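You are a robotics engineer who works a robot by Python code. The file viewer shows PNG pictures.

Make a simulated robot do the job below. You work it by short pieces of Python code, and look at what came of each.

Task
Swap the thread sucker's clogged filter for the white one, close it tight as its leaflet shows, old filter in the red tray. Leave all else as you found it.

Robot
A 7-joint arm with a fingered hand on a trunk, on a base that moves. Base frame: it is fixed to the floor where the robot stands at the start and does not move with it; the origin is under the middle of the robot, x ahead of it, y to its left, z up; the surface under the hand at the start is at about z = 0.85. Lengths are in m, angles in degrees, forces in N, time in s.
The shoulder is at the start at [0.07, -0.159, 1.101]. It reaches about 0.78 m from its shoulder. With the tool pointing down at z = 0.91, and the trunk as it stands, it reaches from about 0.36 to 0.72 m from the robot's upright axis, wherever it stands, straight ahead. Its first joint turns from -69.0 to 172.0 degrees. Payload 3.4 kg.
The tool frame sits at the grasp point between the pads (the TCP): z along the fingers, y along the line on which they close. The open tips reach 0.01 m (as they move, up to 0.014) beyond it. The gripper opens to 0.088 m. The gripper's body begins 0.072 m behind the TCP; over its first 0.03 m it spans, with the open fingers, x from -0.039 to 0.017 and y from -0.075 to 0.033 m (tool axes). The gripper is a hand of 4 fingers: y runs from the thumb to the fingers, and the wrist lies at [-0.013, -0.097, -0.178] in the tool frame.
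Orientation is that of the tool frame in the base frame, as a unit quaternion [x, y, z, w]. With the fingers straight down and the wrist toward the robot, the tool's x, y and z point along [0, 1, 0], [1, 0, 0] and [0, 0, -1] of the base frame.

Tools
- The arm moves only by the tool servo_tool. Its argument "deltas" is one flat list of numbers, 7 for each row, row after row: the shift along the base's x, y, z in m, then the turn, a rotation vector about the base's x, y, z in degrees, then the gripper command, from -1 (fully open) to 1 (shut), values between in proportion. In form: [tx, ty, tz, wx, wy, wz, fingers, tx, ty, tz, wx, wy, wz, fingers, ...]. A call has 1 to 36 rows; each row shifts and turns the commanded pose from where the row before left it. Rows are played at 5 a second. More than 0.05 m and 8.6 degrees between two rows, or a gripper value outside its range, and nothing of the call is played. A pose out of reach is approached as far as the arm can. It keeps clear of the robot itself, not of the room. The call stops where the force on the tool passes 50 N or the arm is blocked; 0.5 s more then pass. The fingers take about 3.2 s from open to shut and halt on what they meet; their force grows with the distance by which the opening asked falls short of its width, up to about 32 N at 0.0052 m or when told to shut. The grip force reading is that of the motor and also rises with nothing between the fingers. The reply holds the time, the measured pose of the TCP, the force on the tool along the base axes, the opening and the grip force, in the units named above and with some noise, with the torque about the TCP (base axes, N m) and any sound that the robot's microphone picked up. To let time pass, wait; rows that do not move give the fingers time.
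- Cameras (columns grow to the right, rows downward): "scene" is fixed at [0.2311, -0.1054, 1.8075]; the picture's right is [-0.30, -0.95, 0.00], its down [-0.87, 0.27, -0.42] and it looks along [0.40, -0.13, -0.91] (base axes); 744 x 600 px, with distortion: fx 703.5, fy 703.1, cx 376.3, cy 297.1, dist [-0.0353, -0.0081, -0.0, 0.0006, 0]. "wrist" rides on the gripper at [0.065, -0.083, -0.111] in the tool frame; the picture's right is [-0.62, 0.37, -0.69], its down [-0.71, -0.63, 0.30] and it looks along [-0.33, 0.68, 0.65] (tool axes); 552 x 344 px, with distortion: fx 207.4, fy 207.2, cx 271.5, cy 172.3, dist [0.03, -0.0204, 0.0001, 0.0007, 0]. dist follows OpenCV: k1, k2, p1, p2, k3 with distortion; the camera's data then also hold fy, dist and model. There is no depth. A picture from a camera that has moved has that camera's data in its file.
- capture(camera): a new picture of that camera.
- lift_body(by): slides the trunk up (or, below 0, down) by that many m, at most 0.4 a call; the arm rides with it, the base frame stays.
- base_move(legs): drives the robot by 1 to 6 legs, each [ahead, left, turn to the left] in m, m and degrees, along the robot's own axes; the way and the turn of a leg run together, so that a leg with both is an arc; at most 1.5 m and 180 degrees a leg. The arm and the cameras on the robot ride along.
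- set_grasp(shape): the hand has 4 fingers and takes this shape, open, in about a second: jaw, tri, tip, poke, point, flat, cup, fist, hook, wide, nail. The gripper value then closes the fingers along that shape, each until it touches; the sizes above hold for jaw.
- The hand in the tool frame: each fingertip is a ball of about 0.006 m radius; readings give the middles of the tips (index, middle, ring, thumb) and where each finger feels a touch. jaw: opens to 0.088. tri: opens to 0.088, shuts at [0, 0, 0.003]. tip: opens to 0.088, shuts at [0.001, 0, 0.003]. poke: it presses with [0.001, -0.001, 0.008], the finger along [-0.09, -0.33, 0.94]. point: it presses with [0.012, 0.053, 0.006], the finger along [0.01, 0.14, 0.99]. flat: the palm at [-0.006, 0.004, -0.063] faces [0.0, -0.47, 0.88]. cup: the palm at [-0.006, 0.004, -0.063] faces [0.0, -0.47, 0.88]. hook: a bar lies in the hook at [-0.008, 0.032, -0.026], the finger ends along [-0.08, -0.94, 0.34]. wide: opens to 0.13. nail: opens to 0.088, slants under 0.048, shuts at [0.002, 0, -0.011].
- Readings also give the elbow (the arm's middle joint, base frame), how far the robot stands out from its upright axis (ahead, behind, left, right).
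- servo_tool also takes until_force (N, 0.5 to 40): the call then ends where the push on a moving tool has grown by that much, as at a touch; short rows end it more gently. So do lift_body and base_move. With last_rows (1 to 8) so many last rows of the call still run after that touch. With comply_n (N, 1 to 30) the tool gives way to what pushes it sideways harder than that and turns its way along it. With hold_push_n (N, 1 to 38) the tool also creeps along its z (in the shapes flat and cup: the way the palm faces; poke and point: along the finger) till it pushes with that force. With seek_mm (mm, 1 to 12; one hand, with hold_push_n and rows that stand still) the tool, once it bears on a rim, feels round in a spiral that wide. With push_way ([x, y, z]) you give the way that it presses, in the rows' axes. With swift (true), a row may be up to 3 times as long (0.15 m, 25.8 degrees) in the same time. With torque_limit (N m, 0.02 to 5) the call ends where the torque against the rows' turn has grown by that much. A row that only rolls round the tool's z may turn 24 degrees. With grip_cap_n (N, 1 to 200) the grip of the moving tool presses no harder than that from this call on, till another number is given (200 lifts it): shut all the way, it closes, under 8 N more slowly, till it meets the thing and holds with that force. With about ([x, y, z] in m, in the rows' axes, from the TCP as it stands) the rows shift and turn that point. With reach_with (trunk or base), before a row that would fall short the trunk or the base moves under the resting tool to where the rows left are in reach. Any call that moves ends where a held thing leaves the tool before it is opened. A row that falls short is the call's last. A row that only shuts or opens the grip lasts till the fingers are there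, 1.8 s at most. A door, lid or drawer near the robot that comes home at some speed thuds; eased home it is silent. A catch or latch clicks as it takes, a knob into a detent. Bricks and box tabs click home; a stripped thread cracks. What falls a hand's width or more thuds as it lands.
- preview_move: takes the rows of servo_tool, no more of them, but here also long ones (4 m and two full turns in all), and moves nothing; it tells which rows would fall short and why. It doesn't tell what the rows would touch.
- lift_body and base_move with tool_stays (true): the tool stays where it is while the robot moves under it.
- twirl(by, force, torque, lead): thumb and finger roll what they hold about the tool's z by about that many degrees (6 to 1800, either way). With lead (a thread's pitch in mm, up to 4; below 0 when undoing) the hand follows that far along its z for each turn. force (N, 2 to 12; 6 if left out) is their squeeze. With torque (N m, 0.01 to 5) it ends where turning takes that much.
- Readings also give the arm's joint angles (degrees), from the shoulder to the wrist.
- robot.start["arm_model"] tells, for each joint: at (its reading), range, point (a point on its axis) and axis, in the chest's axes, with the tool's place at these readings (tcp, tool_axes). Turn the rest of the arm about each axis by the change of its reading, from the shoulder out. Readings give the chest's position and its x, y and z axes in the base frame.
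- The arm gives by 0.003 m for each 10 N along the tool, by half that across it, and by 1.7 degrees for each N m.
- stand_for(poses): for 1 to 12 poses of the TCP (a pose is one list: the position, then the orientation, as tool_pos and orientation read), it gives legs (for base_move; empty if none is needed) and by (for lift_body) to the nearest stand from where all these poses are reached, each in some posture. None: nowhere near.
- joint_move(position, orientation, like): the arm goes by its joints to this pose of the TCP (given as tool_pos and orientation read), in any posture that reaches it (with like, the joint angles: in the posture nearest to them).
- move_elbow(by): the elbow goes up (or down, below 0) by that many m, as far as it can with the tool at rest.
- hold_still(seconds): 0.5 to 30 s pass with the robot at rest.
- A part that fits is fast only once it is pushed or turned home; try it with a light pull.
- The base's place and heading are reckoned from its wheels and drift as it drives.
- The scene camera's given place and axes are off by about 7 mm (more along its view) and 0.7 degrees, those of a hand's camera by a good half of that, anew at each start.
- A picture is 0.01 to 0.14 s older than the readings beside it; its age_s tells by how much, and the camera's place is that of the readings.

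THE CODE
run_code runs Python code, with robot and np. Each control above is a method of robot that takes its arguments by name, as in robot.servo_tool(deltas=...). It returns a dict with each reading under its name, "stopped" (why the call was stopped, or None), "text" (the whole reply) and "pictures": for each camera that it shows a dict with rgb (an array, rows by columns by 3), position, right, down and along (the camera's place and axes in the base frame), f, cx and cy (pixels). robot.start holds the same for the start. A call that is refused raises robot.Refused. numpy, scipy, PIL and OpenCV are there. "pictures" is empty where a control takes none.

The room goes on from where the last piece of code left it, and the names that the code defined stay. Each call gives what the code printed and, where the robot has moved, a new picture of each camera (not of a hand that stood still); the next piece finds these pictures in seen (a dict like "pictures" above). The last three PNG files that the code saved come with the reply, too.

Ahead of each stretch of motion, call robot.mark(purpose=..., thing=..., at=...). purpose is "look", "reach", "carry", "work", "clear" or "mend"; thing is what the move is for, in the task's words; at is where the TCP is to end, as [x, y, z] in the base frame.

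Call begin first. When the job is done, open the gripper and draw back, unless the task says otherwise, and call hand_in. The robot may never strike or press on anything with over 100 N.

Request:
begin()

```text
The code runs in /workdir/runs/start0.
time: 0.0
tool_pos: [0.5456, -0.0573, 1.1457]
orientation: [0.707, 0.707, 0.0, 0.0]
force: [0.1, 0.2, -0.4]
wrist_torque: [0.01, 0.01, -0.03]
width: 0.0876
finger_force: 0.0
shape: jaw
fingertips: [[0.0046, 0.0491, 0.0024], [-0.009, 0.0505, 0.0033], [-0.0236, 0.0503, 0.0004], [0.0001, -0.05, 0.0016]]
joint angles: [164.5, 1.4, 17.6, 89.0, -22.3, -42.3, 26.8]
elbow: [0.1719, -0.1557, 1.3636]
trunk travel left (down, up): [-0.724, 0.116]
robot x, y, heading: [0.002, -0.0006, 0.2]
stands out: [0.61, 0.225, 0.225, 0.225]
chest position: [0.0011, -0.0015, 1.1011]
chest axes: [[1.0, 0.0, -0.0005], [0.0, 1.0, 0.0007], [0.0005, -0.0007, 1.0]]
at 0 s; pictures: scene, wrist
```

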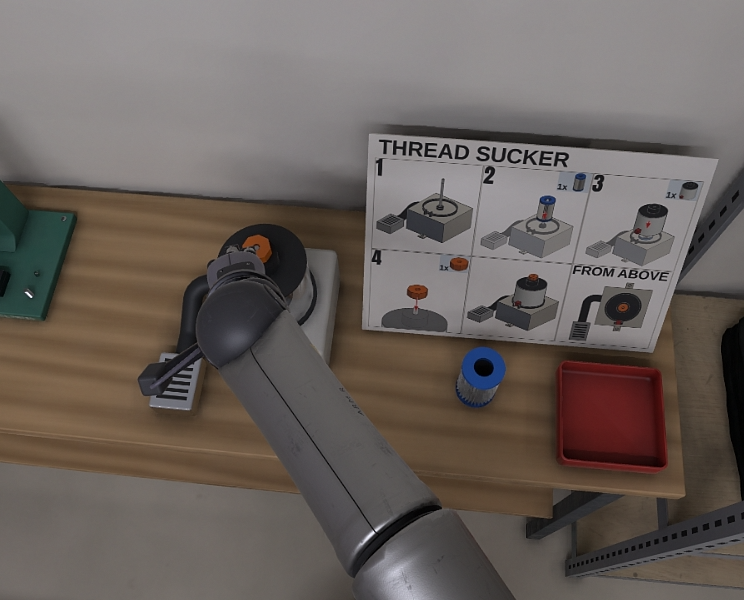

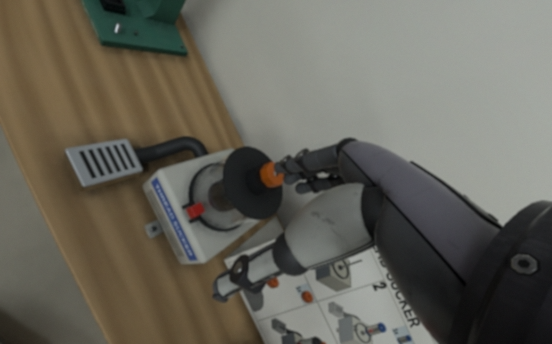

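```python
import cv2
from PIL import Image
print(robot.start.keys())
print({k:v for k,v in robot.start.items() if k not in ('pictures','text')})
P=robot.start['pictures']
for k,p in P.items(): print(k,{a:b for a,b in p.items() if a!='rgb'})
def crop(img,box,s,name):
    x0,y0,x1,y1=box
    c=cv2.resize(np.ascontiguousarray(img[y0:y1,x0:x1]),None,fx=s,fy=s,interpolation=cv2.INTER_CUBIC)
    Image.fromarray(np.clip(c,0,255).astype(np.uint8)).save(name)
def avg(cam,n=8):
    ims=[]
    for i in range(n):
        p=robot.capture(camera=cam)['pictures'][cam]
        ims.append(p['rgb'].astype(np.float32))
    p=dict(p); p['rgb']=np.mean(ims,0)
    return p
S0=avg('scene'); W0=avg('wrist')
crop(S0['rgb'],(355,125,725,360),4,'a.png')
crop(S0['rgb'],(130,200,370,430),4,'b.png')
crop(W0['rgb'],(120,110,330,290),5,'c.png')
```

```text
dict_keys(['stopped', 'text', 'time', 'tool_pos', 'orientation', 'force', 'wrist_torque', 'width', 'finger_force', 'shape', 'fingertips', 'joint angles', 'elbow', 'trunk travel left (down, up)', 'robot x, y, heading', 'stands out', 'chest position', 'chest axes', 'pictures', 'arm_model'])
{'stopped': None, 'time': 0.0, 'tool_pos': [0.5456, -0.0573, 1.1457], 'orientation': [0.707, 0.707, 0.0, 0.0], 'force': [0.1, 0.2, -0.4], 'wrist_torque': [0.01, 0.01, -0.03], 'width': 0.0876, 'finger_force': 0.0, 'shape': 'jaw', 'fingertips': [[0.0046, 0.0491, 0.0024], [-0.009, 0.0505, 0.0033], [-0.0236, 0.0503, 0.0004], [0.0001, -0.05, 0.0016]], 'joint angles': [164.5, 1.4, 17.6, 89.0, -22.3, -42.3, 26.8], 'elbow': [0.1719, -0.1557, 1.3636], 'trunk travel left (down, up)': [-0.724, 0.116], 'robot x, y, heading': [0.002, -0.0006, 0.2], 'stands out': [0.61, 0.225, 0.225, 0.225], 'chest position': [0.0011, -0.0015, 1.1011], 'chest axes': [[1.0, 0.0, -0.0005], [0.0, 1.0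, 0.0007], [0.0005, -0.0007, 1.0]], 'arm_model': {'at': [164.51, 1.44, 17.65, 88.95, -22.29, -42.26, 26.76], 'range': [[-66.0, 170.0], [-23.0, 147.0], [-147.0, 147.0], [2.0, 144.0], [-164.0, 164.0], [-115.0, 115.0], [-172.0, 172.0]], 'point': [[0.0695, -0.0914, 0.0004], [0.0695, -0.158, 0.0004], [0.0919, -0.1601, 0.0813], [0.1703, -0.1562, 0.2629], [0.264, -0.1288, 0.2691], [0.4479, -0.0687, 0.2235], [0.481, -0.0687, 0.1796]], 'axis': [[0.0, -1.0, 0.0007], [0.9638, -0.0002, -0.2667], [0.2666, -0.0245, 0.9635], [-0.2858, 0.9527, 0.1033], [0.9252, 0.3024, -0.2293], [0.3591, -0.8929, 0.2715], [0.6022, -0.0005, -0.7983]], 'slides': [False, False, False, False, False, False, False], 'tcp': [0.5449, -0.0562, 0.0457], 'tool_axes': [[0.0004, 1.0, -0.0004], [1.0, -0.0004, 0.0005], [0.0005, -0.0004, -1.0]]}}
scene {'position': array([ 0.2311, -0.1054,  1.8075]), 'right': array([-0.3022, -0.9533,  0.    ]), 'down': array([-0.867 ,  0.2748, -0.4156]), 'along': array([ 0.3962, -0.1256, -0.9095]), 'f': 703.5, 'cx': 376.3, 'cy': 297.1, 'fy': 703.1, 'dist': array([-0.0353, -0.0081, -0.    ,  0.0006,  0.    ]), 'model': 'radial', 'age_s': 0.028}
wrist {'position': array([0.4638, 0.0068, 1.2571]), 'right': array([ 0.3695, -0.6198,  0.6923]), 'down': array([-0.6305, -0.7145, -0.3031]), 'along': array([ 0.6825, -0.3245, -0.6548]), 'f': 207.4, 'cx': 271.5, 'cy': 172.3, 'fy': 207.2, 'dist': array([ 0.03  , -0.0204,  0.0001,  0.0007,  0.    ]), 'model': 'radial', 'age_s': 0.038}
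at 0 s; pictures: a.png, b.png, c.png
```

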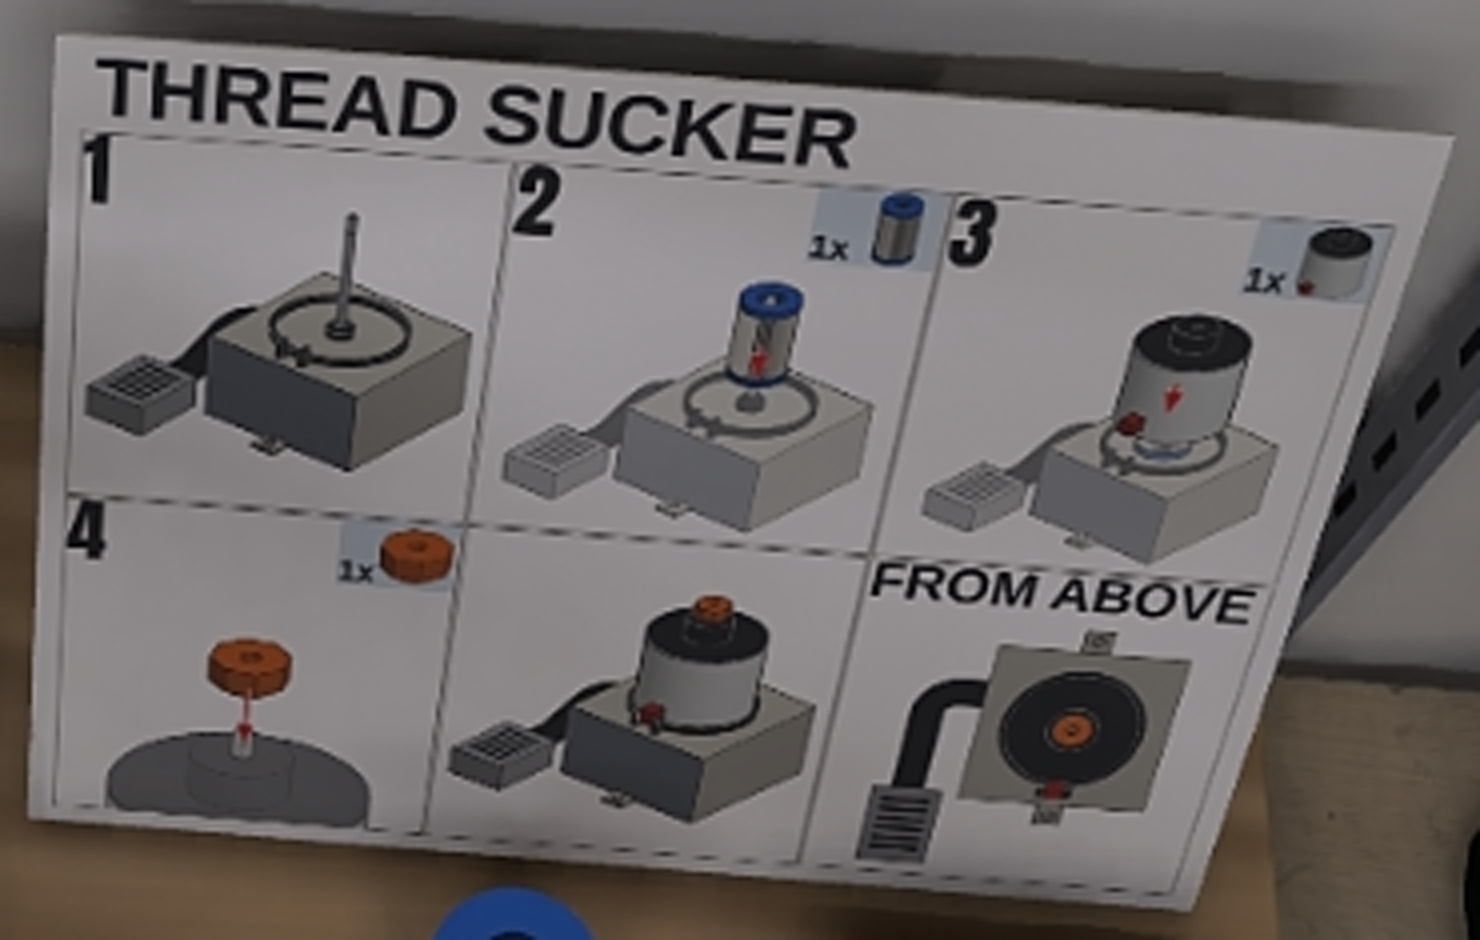

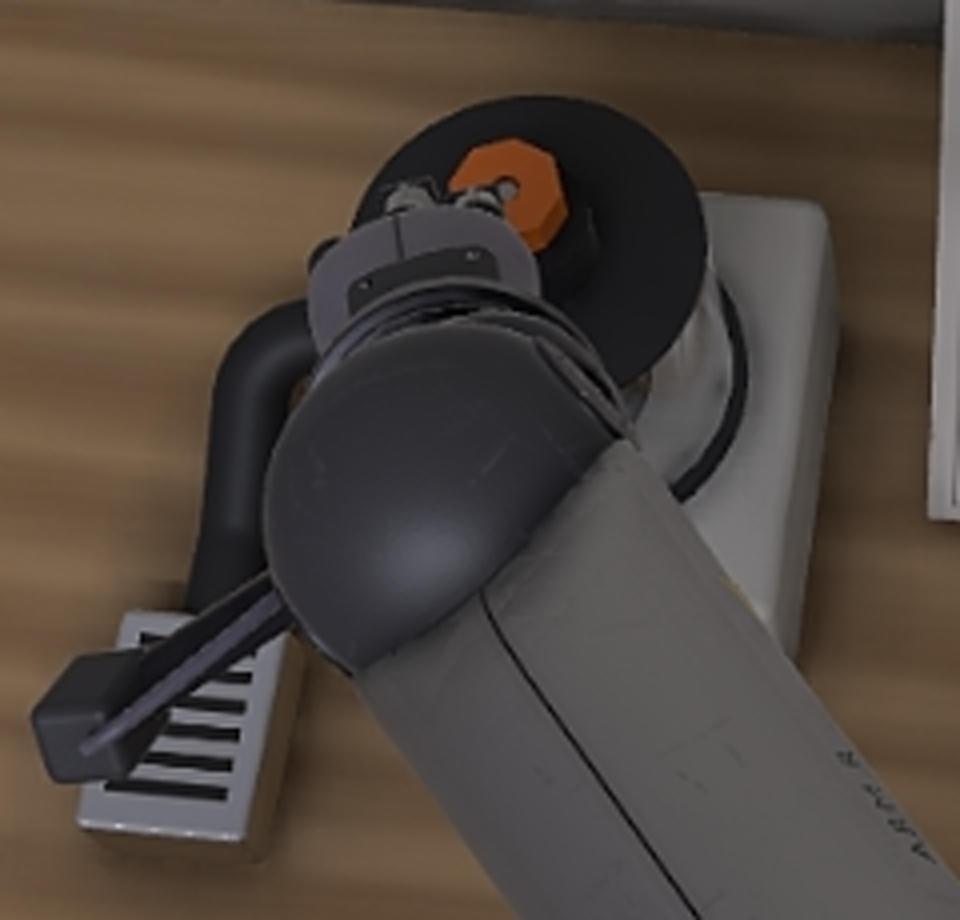

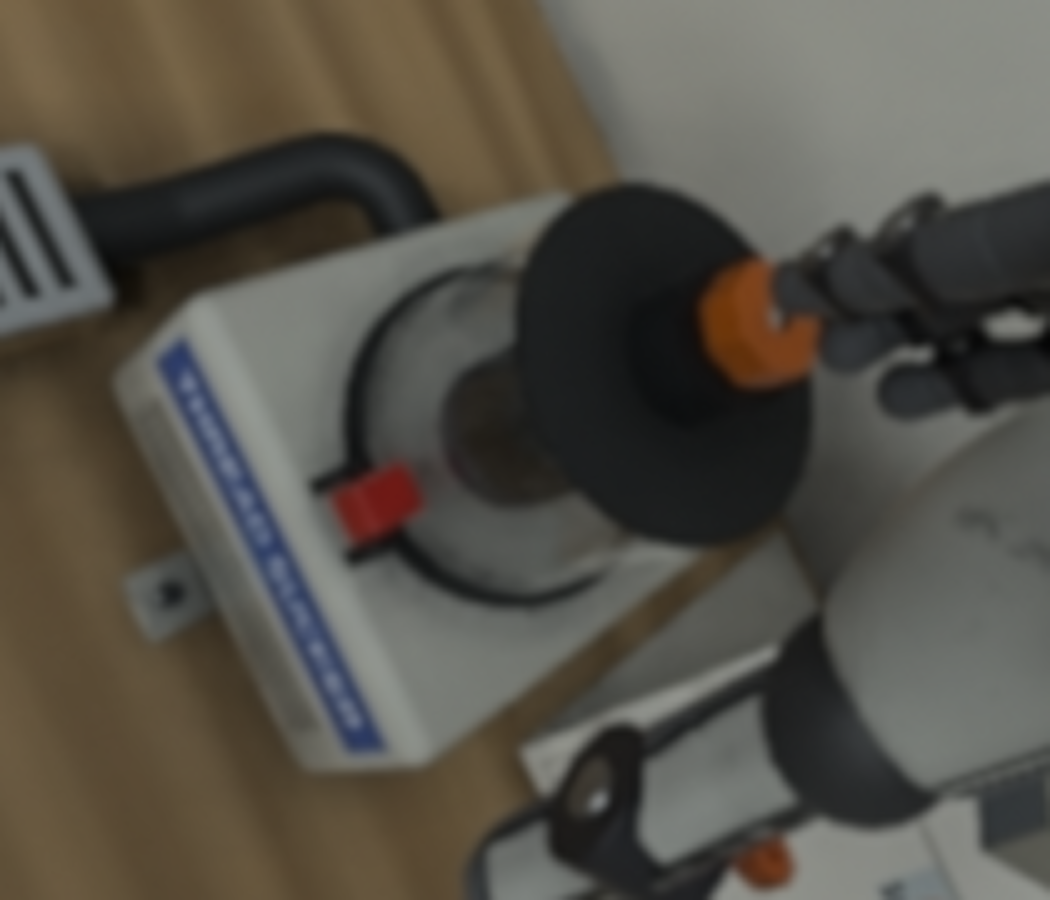

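```python
from scipy.spatial.transform import Rotation as Rot
def K(p): return np.array([[p['f'],0,p['cx']],[0,p['fy'],p['cy']],[0,0,1.]])
def ray(p,u,v):
    x=cv2.undistortPoints(np.array([[[u,v]]],float),K(p),np.array(p['dist'],float))[0,0]
    d=np.array(p['right'])*x[0]+np.array(p['down'])*x[1]+np.array(p['along'])
    return np.array(p['position']),d/np.linalg.norm(d)
def onz(p,u,v,z):
    o,d=ray(p,u,v); return o+d*(z-o[2])/d[2]
def proj(p,X):
    X=np.atleast_2d(np.array(X,float))-np.array(p['position'])
    C=np.stack([X@np.array(p['right']),X@np.array(p['down']),X@np.array(p['along'])],1)
    return cv2.projectPoints(C,np.zeros(3),np.zeros(3),K(p),np.array(p['dist'],float))[0][:,0]
def tri(*rays):
    A=np.zeros((3,3));b=np.zeros(3)
    for o,d in rays:
        M=np.eye(3)-np.outer(d,d);A+=M;b+=M@o
    X=np.linalg.solve(A,b)
    return X,[np.linalg.norm(np.cross(X-o,d)) for o,d in rays]
def un(box,s,x,y): return (box[0]+(x+.5)/s-.5, box[1]+(y+.5)/s-.5)
np.set_printoptions(precision=4,suppress=True)
bs=(130,200);bw=(120,110)
print('nut top',tri(ray(S0,*un(bs,4,506,188)),ray(W0,*un(bw,5,775,315))))
for n,(u,v) in dict(trayTL=(560,362),trayTR=(661,368),trayBR=(667,471),trayBL=(557,464)).items(): print(n,onz(S0,u,v,0.87))
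for n,(u,v) in dict(tabFR=(685,494),tabF=(420,470),tabFL=(0,431),tabB=(100,193),tabB2=(350,212),leafL=(362,329),leafR=(653,351)).items(): print(n,onz(S0,u,v,0.85))
def gam(img,g=0.6): return 255*(np.clip(img,0,255)/255)**g
crop(gam(S0['rgb']),(440,335,530,420),10,'a.png')
crop(gam(S0['rgb']),(205,210,345,340),8,'b.png')
crop(gam(W0['rgb']),(170,135,300,245),8,'c.png')
```

```text
nut top (array([ 0.6588, -0.0896,  1.0725]), [np.float64(0.0015024085653467713), np.float64(0.0015024085653467087)])
trayTL [ 0.4654 -0.4512  0.87  ]
trayTR [ 0.4136 -0.5839  0.87  ]
trayBR [ 0.2812 -0.5256  0.87  ]
trayBL [ 0.3348 -0.3898  0.87  ]
tabFR [ 0.2471 -0.5438  0.85  ]
tabF [ 0.386  -0.2163  0.85  ]
tabFL [0.6111 0.3245 0.85  ]
tabB [0.9598 0.1325 0.85  ]
tabB2 [ 0.8023 -0.2427  0.85  ]
leafL [ 0.6055 -0.2021  0.85  ]
leafR [ 0.4445 -0.5949  0.85  ]
at 0 s; pictures: a.png, b.png, c.png
```

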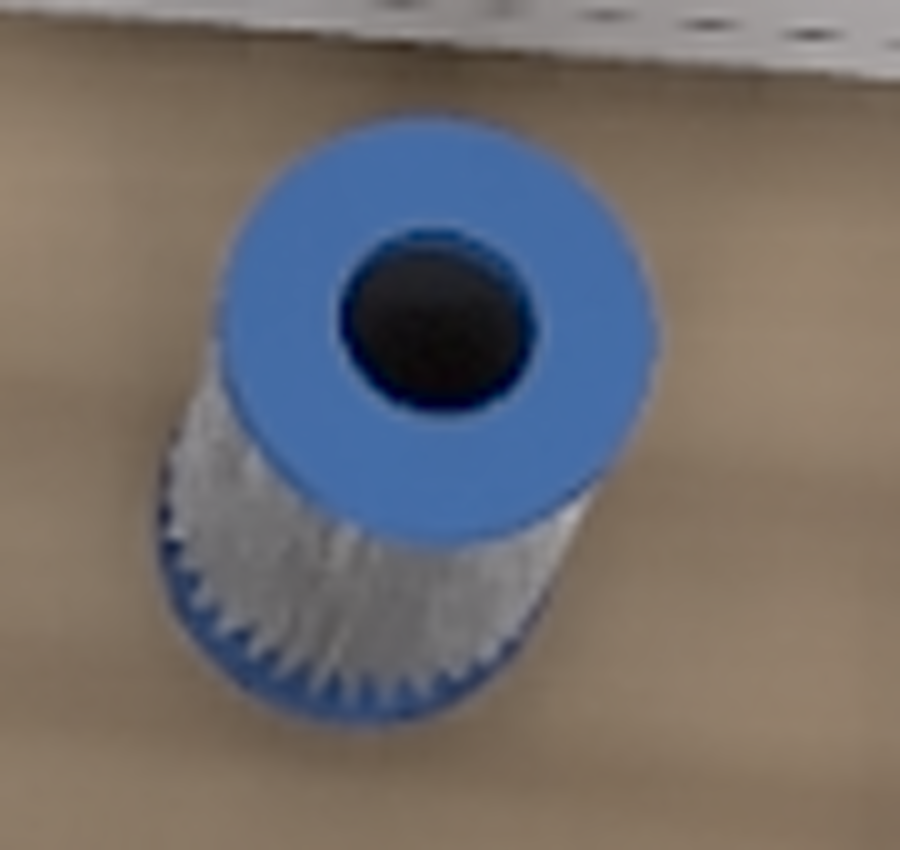

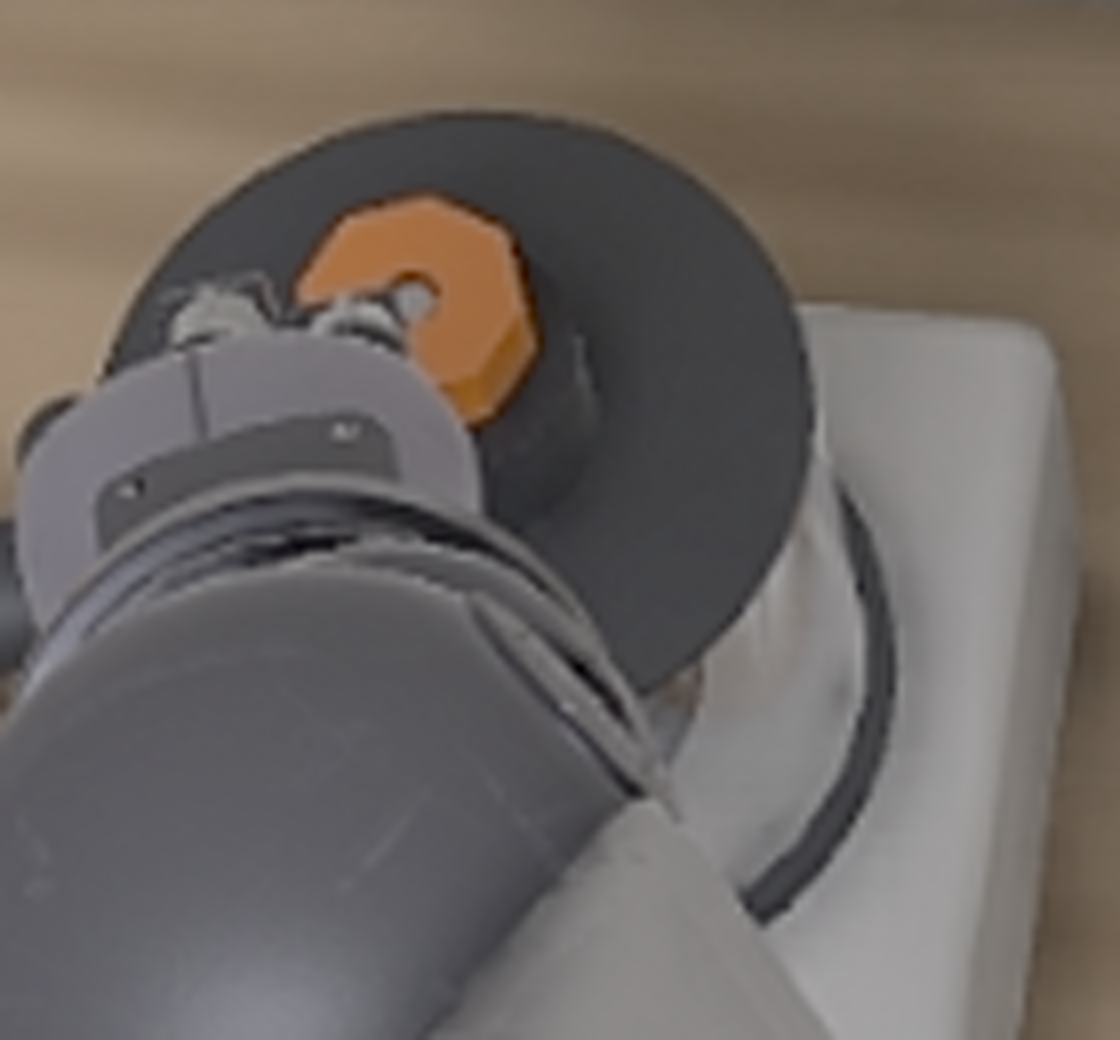

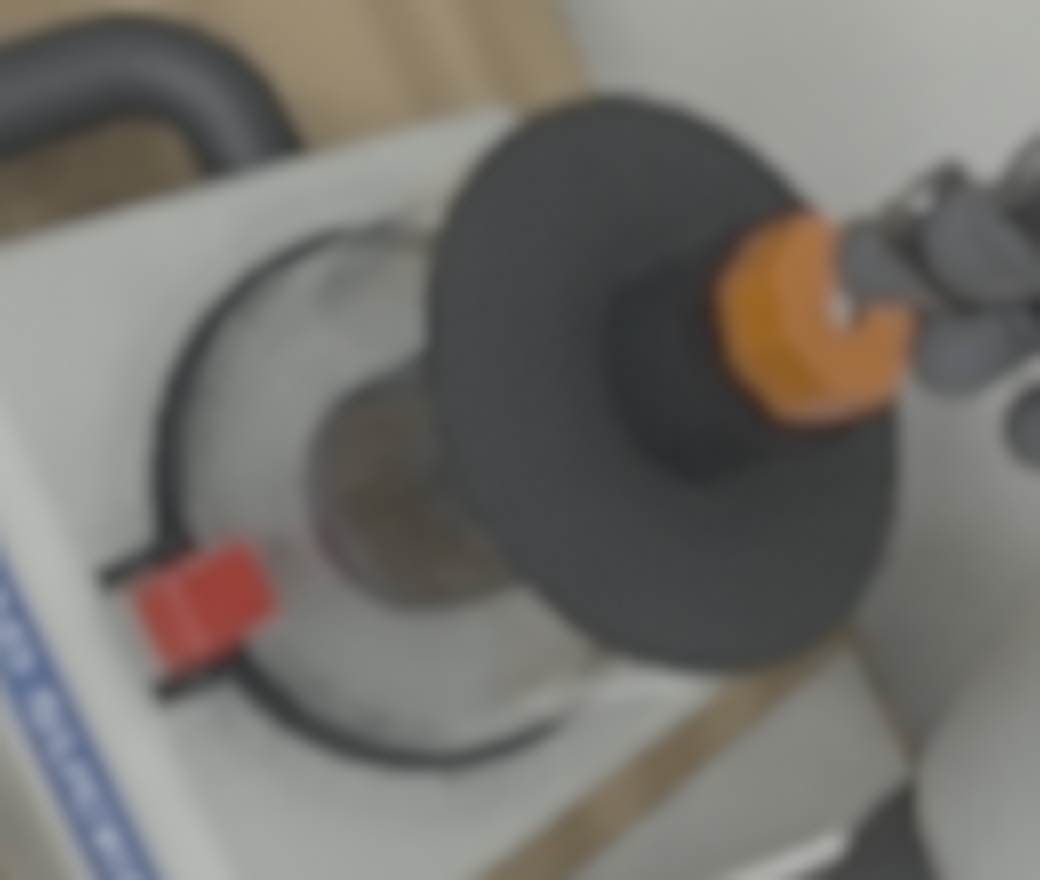

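```python
from scipy.optimize import least_squares
bs=(205,210);bw=(170,135)
def pts(b,s,L): return [un(b,s,*x) for x in L]
def fitc(obs,x0,fixz=None):
    def f(x):
        z=x[3] if fixz is None else fixz
        r=[]
        for p,L in obs:
            for u,v in L: r.append(np.linalg.norm(onz(p,u,v,z)[:2]-x[:2])-x[2])
        return np.array(r)
    s=least_squares(f,x0); return s.x,np.std(s.fun)
discS=pts(bs,8,[(105,375),(160,272),(250,178),(350,127),(470,110),(600,133),(710,195),(785,290),(816,410),(795,525),(740,620),(660,685)])
discW=pts(bw,8,[(427,320),(445,215),(510,125),(610,93),(720,130),(800,205),(898,470),(880,570),(820,645),(720,673),(610,650),(510,570),(445,440)])
print('disc',fitc([(S0,discS),(W0,discW)],[.66,-.09,.05,1.03]))
ringS=pts(bs,8,[(845,485),(882,570),(897,670),(885,770),(840,860),(770,925)])
ringW=pts(bw,8,[(360,225),(260,255),(190,330),(153,430),(155,520),(250,700),(330,752),(430,772),(530,750)])
print('ring',fitc([(S0,ringS),(W0,ringW)],[.66,-.09,.05,.93]))
for z in (1.02,1.03,1.04): print(z,fitc([(S0,discS)],[.66,-.09,.05],z),fitc([(W0,discW)],[.66,-.09,.05],z))
for z in (.92,.93,.94,.95): print(z,fitc([(S0,ringS)],[.66,-.09,.05],z),fitc([(W0,ringW)],[.66,-.09,.05],z))
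octv=pts(bs,8,[(297,285),(343,213),(430,193),(505,230),(523,310),(478,378)])
for v in octv: print(onz(S0,*v,1.0725))
print(fitc([(S0,octv)],[.66,-.09,.02],1.0725))
bf=(440,335)
fT=pts(bf,10,[(220,330),(270,190),(430,113),(590,180),(660,335),(600,480),(450,548),(290,480)])
fB=pts(bf,10,[(157,520),(185,620),(260,695),(360,725),(460,700),(530,630)])
fH=pts(bf,10,[(338,320),(370,250),(435,228),(510,255),(540,325),(510,390),(440,415),(370,385)])
print('filter bottom',fitc([(S0,fB)],[.5,-.3,.03],0.85))
for z in (.91,.92,.93,.94): print(z,fitc([(S0,fT)],[.5,-.3,.03],z),fitc([(S0,fH)],[.5,-.3,.03],z)[0])
# nozzle corners
print(tri(ray(S0,*un((130,200),4,78,825)),ray(W0,66,151)),tri(ray(S0,*un((130,200),4,245,836)),ray(W0,84,186)))
```

```text
disc (array([ 0.6571, -0.09  ,  0.0561,  1.0331]), np.float64(0.0011460116428128623))
ring (array([ 0.6612, -0.0909,  0.0629,  0.9358]), np.float64(0.0011575769692397373))
1.02 (array([ 0.6634, -0.0904,  0.0571]), np.float64(0.0005208731674804696)) (array([ 0.6696, -0.0949,  0.0595]), np.float64(0.0008083516953213506))
1.03 (array([ 0.6579, -0.0906,  0.0564]), np.float64(0.0005142589050363095)) (array([ 0.661 , -0.0906,  0.057 ]), np.float64(0.0007742584142027937))
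1.04 (array([ 0.6524, -0.0908,  0.0556]), np.float64(0.0005076446425920497)) (array([ 0.6523, -0.0863,  0.0545]), np.float64(0.0007401651330842072))
0.92 (array([ 0.6667, -0.0886,  0.0653]), np.float64(0.0005839553158041661)) (array([ 0.6726, -0.096 ,  0.0665]), np.float64(0.0003376340579668282))
0.93 (array([ 0.6618, -0.0888,  0.0646]), np.float64(0.0005773755375985038)) (array([ 0.6664, -0.093 ,  0.0645]), np.float64(0.0003276182152561934))
0.94 (array([ 0.6569, -0.089 ,  0.0638]), np.float64(0.0005707957593927691)) (array([ 0.6602, -0.0899,  0.0625]), np.float64(0.00031760237253579773))
0.95 (array([ 0.652 , -0.0892,  0.0631]), np.float64(0.0005642159811854459)) (array([ 0.654 , -0.0869,  0.0605]), np.float64(0.0003075865298178725))
[ 0.6646 -0.0746  1.0725]
[ 0.6745 -0.0839  1.0725]
[ 0.6739 -0.0972  1.0725]
[ 0.6643 -0.1064  1.0725]
[ 0.6502 -0.1057  1.0725]
[ 0.6412 -0.0966  1.0725]
(array([ 0.6578, -0.0903,  0.0175]), np.float64(0.00028590486175134977))
filter bottom (array([ 0.4715, -0.3281,  0.0279]), np.float64(9.12458518900411e-05))
0.91 (array([ 0.4797, -0.3353,  0.0299]), np.float64(0.0005597078641009056)) [ 0.4807 -0.3356  0.0134]
0.92 (array([ 0.477 , -0.3327,  0.0296]), np.float64(0.0005534715647794038)) [ 0.4779 -0.333   0.0133]
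0.93 (array([ 0.4742, -0.3302,  0.0293]), np.float64(0.0005472352654579467)) [ 0.4751 -0.3305  0.0131]
0.94 (array([ 0.4714, -0.3276,  0.0289]), np.float64(0.0005409989661365143)) [ 0.4723 -0.3279  0.013 ]
(array([0.5785, 0.1137, 0.8664]), [np.float64(0.00022939183192626913), np.float64(0.0002293918319264298)]) (array([0.5601, 0.0622, 0.857 ]), [np.float64(0.001580004133927873), np.float64(0.0015800041339279127)])
at 0 s; pictures: none, as the robot has not moved
```

```python
R0=Rot.from_quat([2**-.5,2**-.5,0,0])
def Ry(yaw): return Rot.from_euler('z',yaw,degrees=True)*R0
def pose(p,yaw=0): return list(map(float,p))+list(map(float,Ry(yaw).as_quat()))
nn=np.array([0.922,-0.387]);tt=np.array([-0.387,-0.922])
def NT(n,t): return n*nn+t*tt
print(NT(.52,-.015),NT(.485,-.13))
poses=[pose([.658,-.09,1.066]),pose([.658,-.09,1.21]),pose([.658,-.09,1.0]),pose([.485,-.187,.965]),pose([.485,-.187,1.2]),pose([.5,-.07,.86]),pose([.4715,-.328,.92]),pose([.375,-.485,.93],-20)]
print(robot.stand_for(poses=poses)['text'])
cur=np.array(robot.start['tool_pos'])
rows=[];yaw=0
for p in poses:
    rows+=list(np.array(p[:3])-cur)+[0,0,0,-1];cur=np.array(p[:3])
print(robot.preview_move(deltas=[float(x) for x in rows])['text'])
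# fingertips in wrist picture
st=robot.start
Rt=Rot.from_quat(st['orientation']);tips=Rt.apply(st['fingertips'])+st['tool_pos']
def overlay(p,X,box,s,name,g=0.6,r=2):
    x0,y0,x1,y1=box
    c=cv2.resize(np.ascontiguousarray(gam(p['rgb'],g)[y0:y1,x0:x1]),None,fx=s,fy=s,interpolation=cv2.INTER_CUBIC)
    c=np.clip(c,0,255).astype(np.uint8)
    if len(X):
      for u,v in proj(p,X):
        cv2.circle(c,(int(round((u-x0+.5)*s-.5)),int(round((v-y0+.5)*s-.5))),r,(0,255,0),-1)
    Image.fromarray(c).save(name)
def circ(c,r,z,n=36,a0=0): 
    a=np.radians(a0)+np.arange(n)*2*np.pi/n
    return np.stack([c[0]+r*np.cos(a),c[1]+r*np.sin(a),np.full(n,z)],1)
def ball(p,c,r=.006,n=16):
    d=c-p['position'];d/=np.linalg.norm(d);e=np.cross(d,[0,0,1.]);e/=np.linalg.norm(e);f=np.cross(d,e)
    a=np.arange(n)*2*np.pi/n
    return c+r*(np.outer(np.cos(a),e)+np.outer(np.sin(a),f))
ax=np.array([.6585,-.0895])
def model(ax): return np.vstack([circ(ax,.0175,1.0725,8,-23),circ(ax,.0175,1.058,8,-23),circ(ax,.02,1.033),circ(ax,.056,1.033),circ(ax,.063,.936)])
overlay(W0,np.vstack([model(ax)]+[ball(W0,t) for t in tips]),(170,135,330,310),6,'a.png')
overlay(S0,model(ax),(205,210,345,340),8,'b.png',0.45)
```

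```text
[ 0.4852 -0.1874] [ 0.4975 -0.0678]
legs: [[0.075, 0.0, 0.0]]
by: 0.1
every row is in reach
fingertips at the last pose, as now bent (base frame): [[0.424, -0.48, 0.929], [0.425, -0.494, 0.928], [0.425, -0.508, 0.931], [0.325, -0.485, 0.93]]
at 0 s; pictures: scene, wrist, a.png, b.png
```

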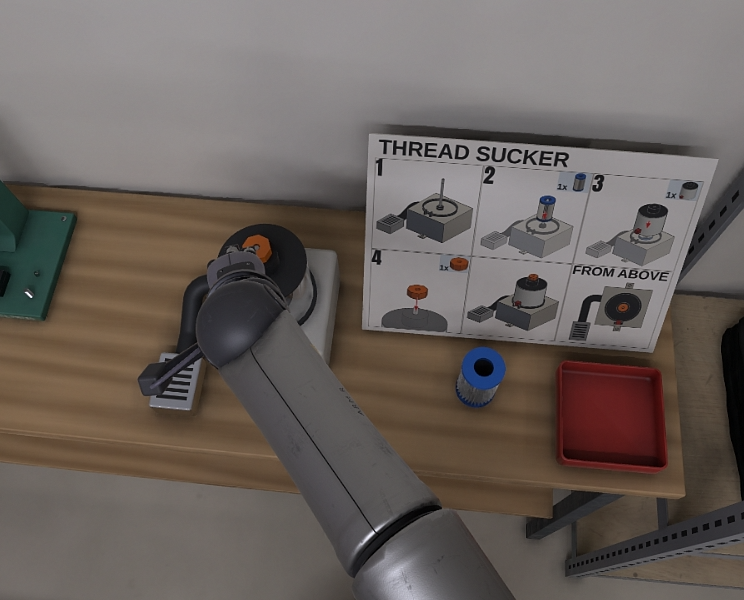

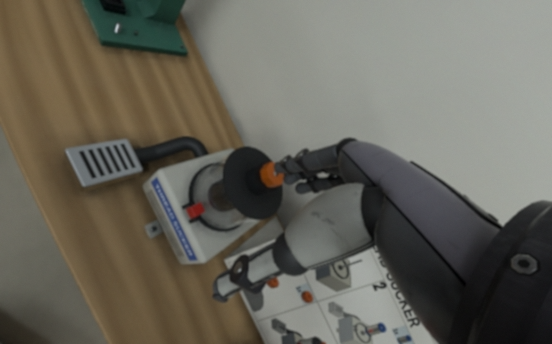

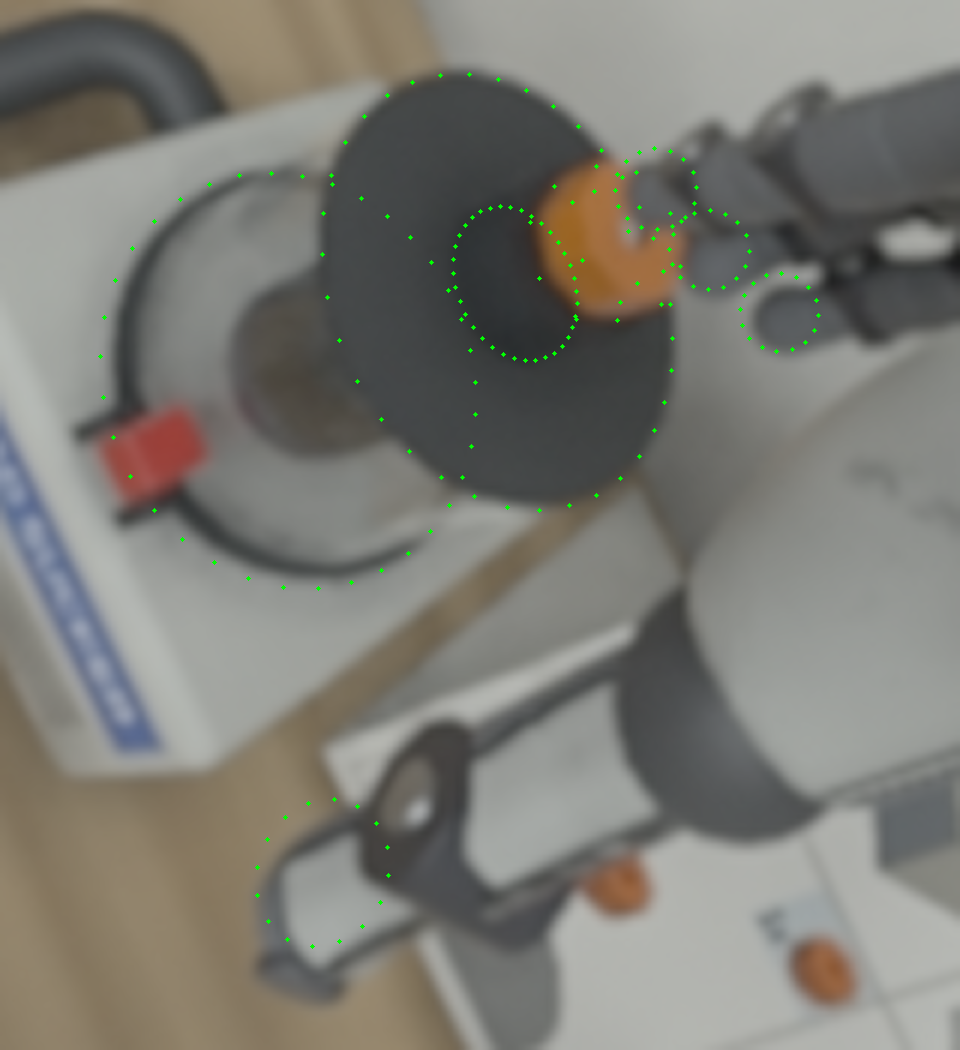

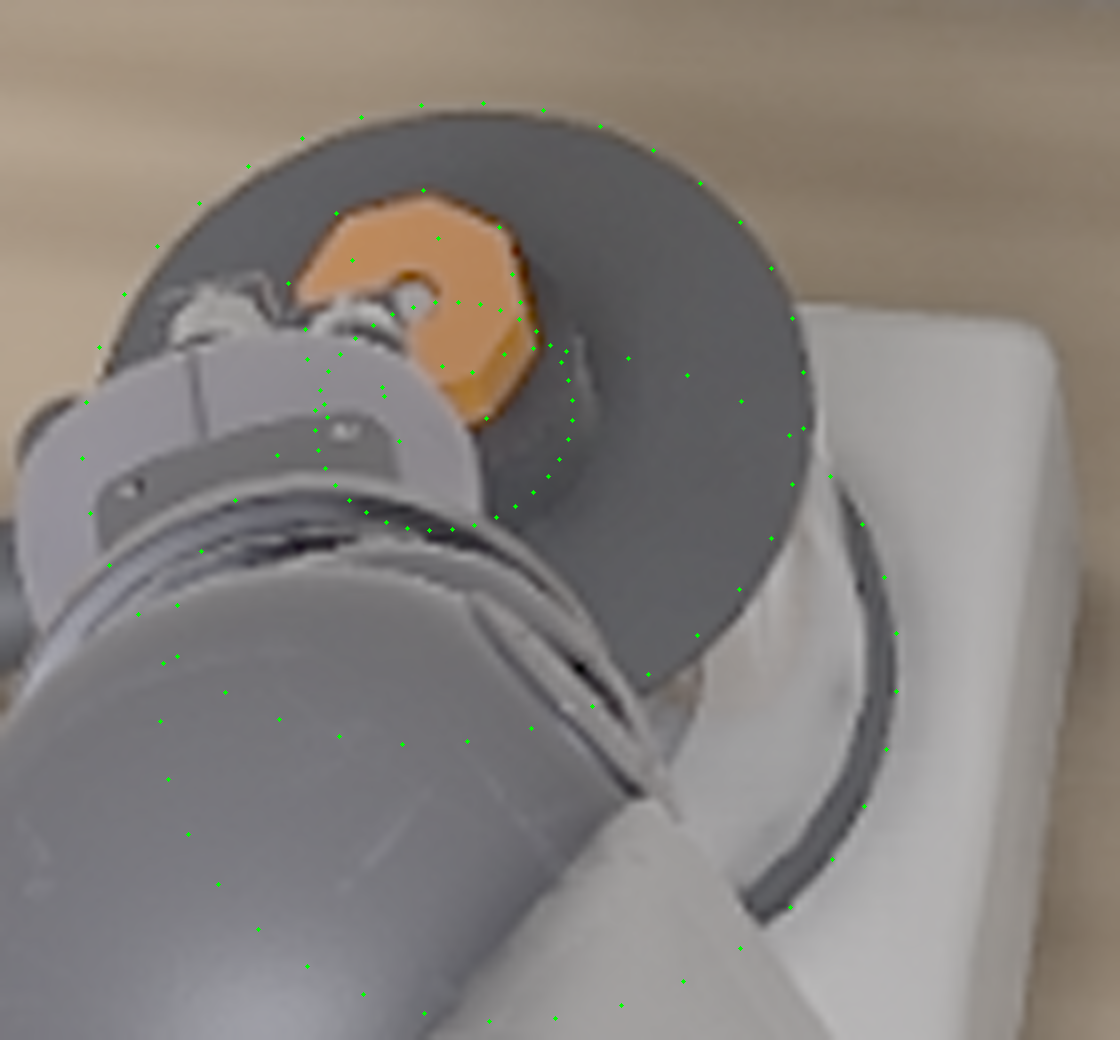

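```python
last=robot.start
def G(w): return float(np.clip(1-2*w/0.088,-1,1))
grip=-1.0
def show(r):
    global last
    last=r
    drop=('trunk travel','stands out','chest axes','elbow')
    print('\n'.join(l for l in r['text'].split('\n') if not l.startswith(drop)))
    return r
def mkrows(wps,yaw=None,g=None,step=0.03,R=None,blend=0.03,settle=0,gspan=(0,1),p0=None):
    p0=np.array(last['tool_pos']) if p0 is None else np.array(p0);Rc=Rot.from_quat(last['orientation'])
    Pn=[p0]+[np.array(w,float) for w in wps]
    path=[Pn[0]]
    for i in range(1,len(Pn)-1):
        a,b,c=Pn[i-1:i+2];la=np.linalg.norm(b-a);lc=np.linalg.norm(c-b)
        s=b+(a-b)/la*min(blend,la/2);e=b+(c-b)/lc*min(blend,lc/2)
        for t in np.linspace(0,1,12): path.append((1-t)**2*s+2*t*(1-t)*b+t*t*e)
    path.append(Pn[-1]);path=np.array(path)
    L=np.r_[0,np.cumsum(np.linalg.norm(np.diff(path,axis=0),axis=1))]+np.arange(len(path))*1e-9
    if R is None and yaw is not None: R=Ry(yaw)
    rv=np.zeros(3) if R is None else (R*Rc.inv()).as_rotvec(degrees=True)
    n=max(1,int(np.ceil(max(L[-1]/step,np.linalg.norm(rv)/6))))
    w=np.ones(n) if n<3 else np.r_[.35,.7,np.ones(n-2),.7,.35]
    u=np.r_[0,np.cumsum(w)/w.sum()]
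    Q=np.stack([np.interp(u*L[-1],L,path[:,k]) for k in range(3)],1)
    g1=grip if g is None else g
    rows=[]
    for i in range(len(w)):
        f=np.clip((u[i+1]-gspan[0])/(gspan[1]-gspan[0]),0,1)
        rows+=list(Q[i+1]-Q[i])+list(rv*(u[i+1]-u[i]))+[grip+(g1-grip)*f]
    rows+=[0,0,0,0,0,0,g1]*settle
    return [float(x) for x in rows],g1
def go(wps,yaw=None,g=None,step=0.03,R=None,blend=0.03,settle=0,gspan=(0,1),p0=None,**kw):
    global grip
    rows,g1=mkrows(wps,yaw,g,step,R,blend,settle,gspan,p0)
    r=robot.servo_tool(deltas=rows,**kw);grip=g1
    return show(r)
robot.mark(purpose='reach',thing='orange nut',at=[.6585,-.0895,1.068])
show(robot.set_grasp(shape='tip'))
go([[.6585,-.0905,1.125],[.6585,-.0905,1.097]],yaw=0,g=G(.056),settle=1)
S1=avg('scene');W1=avg('wrist');L1=last
def tipsw(r=None):
    r=r or last
    return Rot.from_quat(r['orientation']).apply(r['fingertips'])+r['tool_pos']
overlay(W1,np.vstack([model(ax)]+[ball(W1,t) for t in tipsw()]),(130,150,330,344),5,'a.png')
```

```text
time: 0.9
tool_pos: [0.5454, -0.0568, 1.1462]
orientation: [0.707, 0.707, 0.0, 0.0]
force: [0.1, -0.4, 0.1]
wrist_torque: [-0.01, -0.02, 0.05]
width: 0.0879
finger_force: 0.1
shape: tip
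fingertips: [[-0.0012, 0.0501, 0.0016], [-0.008, -0.0037, -0.0353], [-0.0217, -0.0069, -0.0422], [0.0001, -0.05, 0.0016]]
joint angles: [164.5, 1.4, 17.7, 88.9, -22.2, -42.4, 26.8]
robot x, y, heading: [0.002, -0.0006, 0.2]
chest position: [0.0011, -0.0015, 1.1011]
time: 3.8
tool_pos: [0.6594, -0.0917, 1.0978]
orientation: [0.707, 0.707, 0.0, 0.0]
force: [-0.3, -0.5, 0.1]
wrist_torque: [0.0, 0.0, -0.03]
width: 0.0607
finger_force: 0.0
shape: tip
fingertips: [[-0.0003, 0.0346, 0.0044], [-0.0078, -0.0032, -0.0398], [-0.0204, -0.0059, -0.0462], [0.0004, -0.0351, 0.0028]]
joint angles: [138.9, 2.1, 15.7, 59.6, -22.6, -45.1, 17.8]
joints allow a turn about the tool's z of: [50.0, -50.0]
robot x, y, heading: [0.002, -0.0006, 0.2]
chest position: [0.0016, -0.0015, 1.1011]
at 4 s; pictures: scene, wrist, a.png
```

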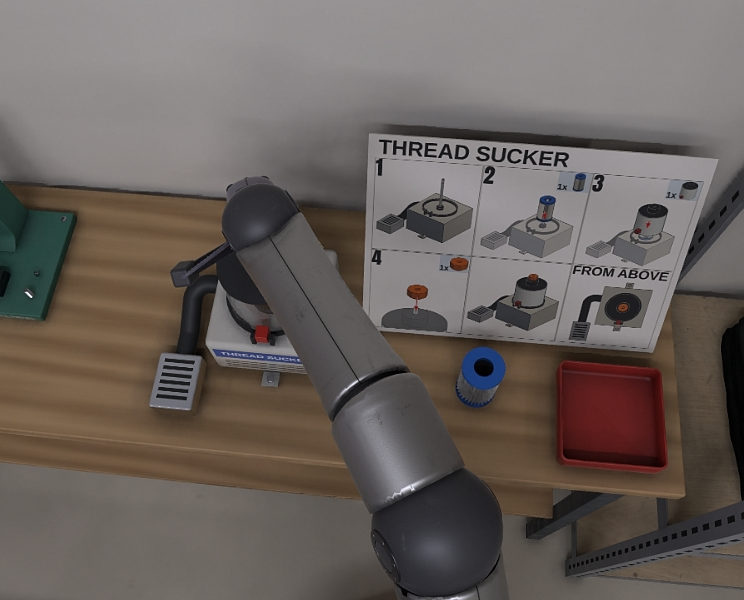

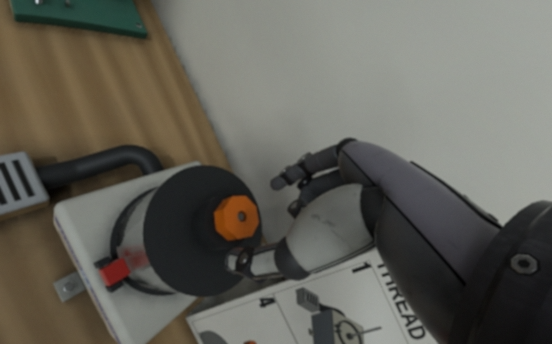

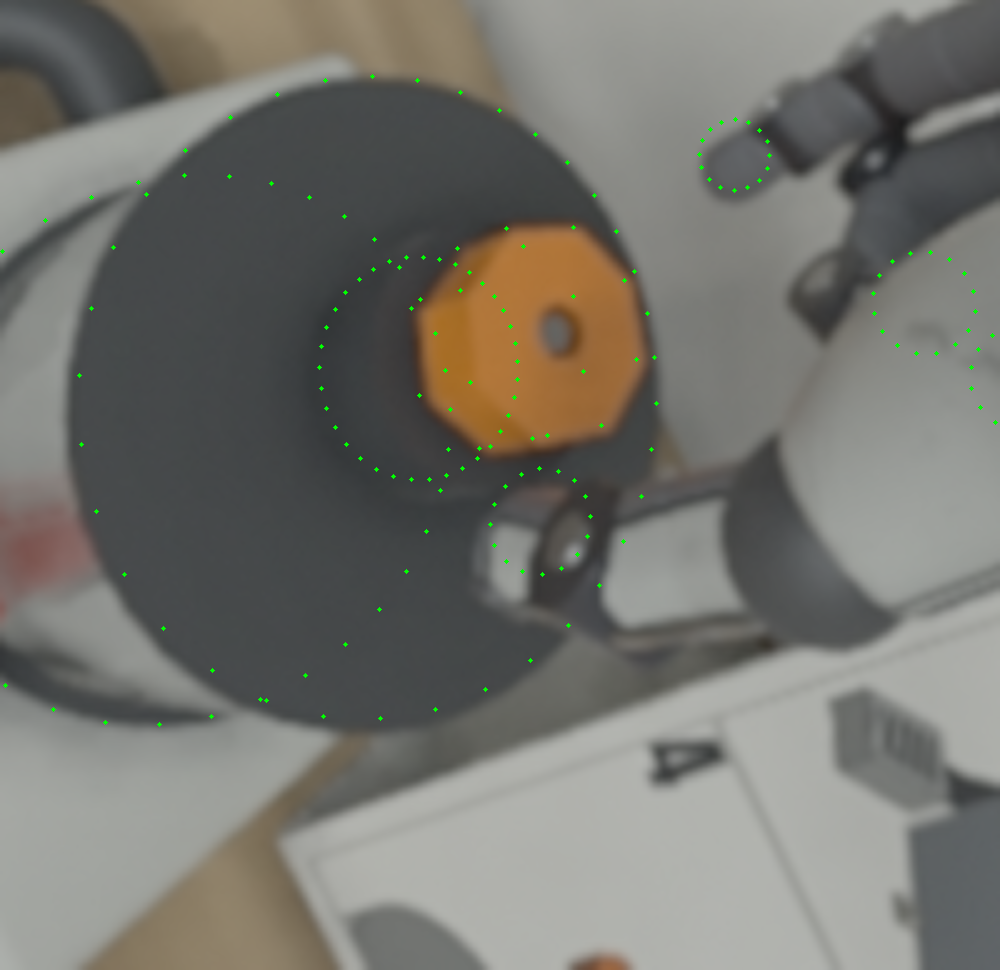

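```python
overlay(W1,[],(200,180,275,255),12,'a.png')
overlay(W1,ball(W1,tipsw()[0]),(260,155,320,205),14,'b.png')
overlay(S1,[],(195,270,325,400),8,'c.png')
```

```text
at 4 s; pictures: a.png, b.png, c.png
```

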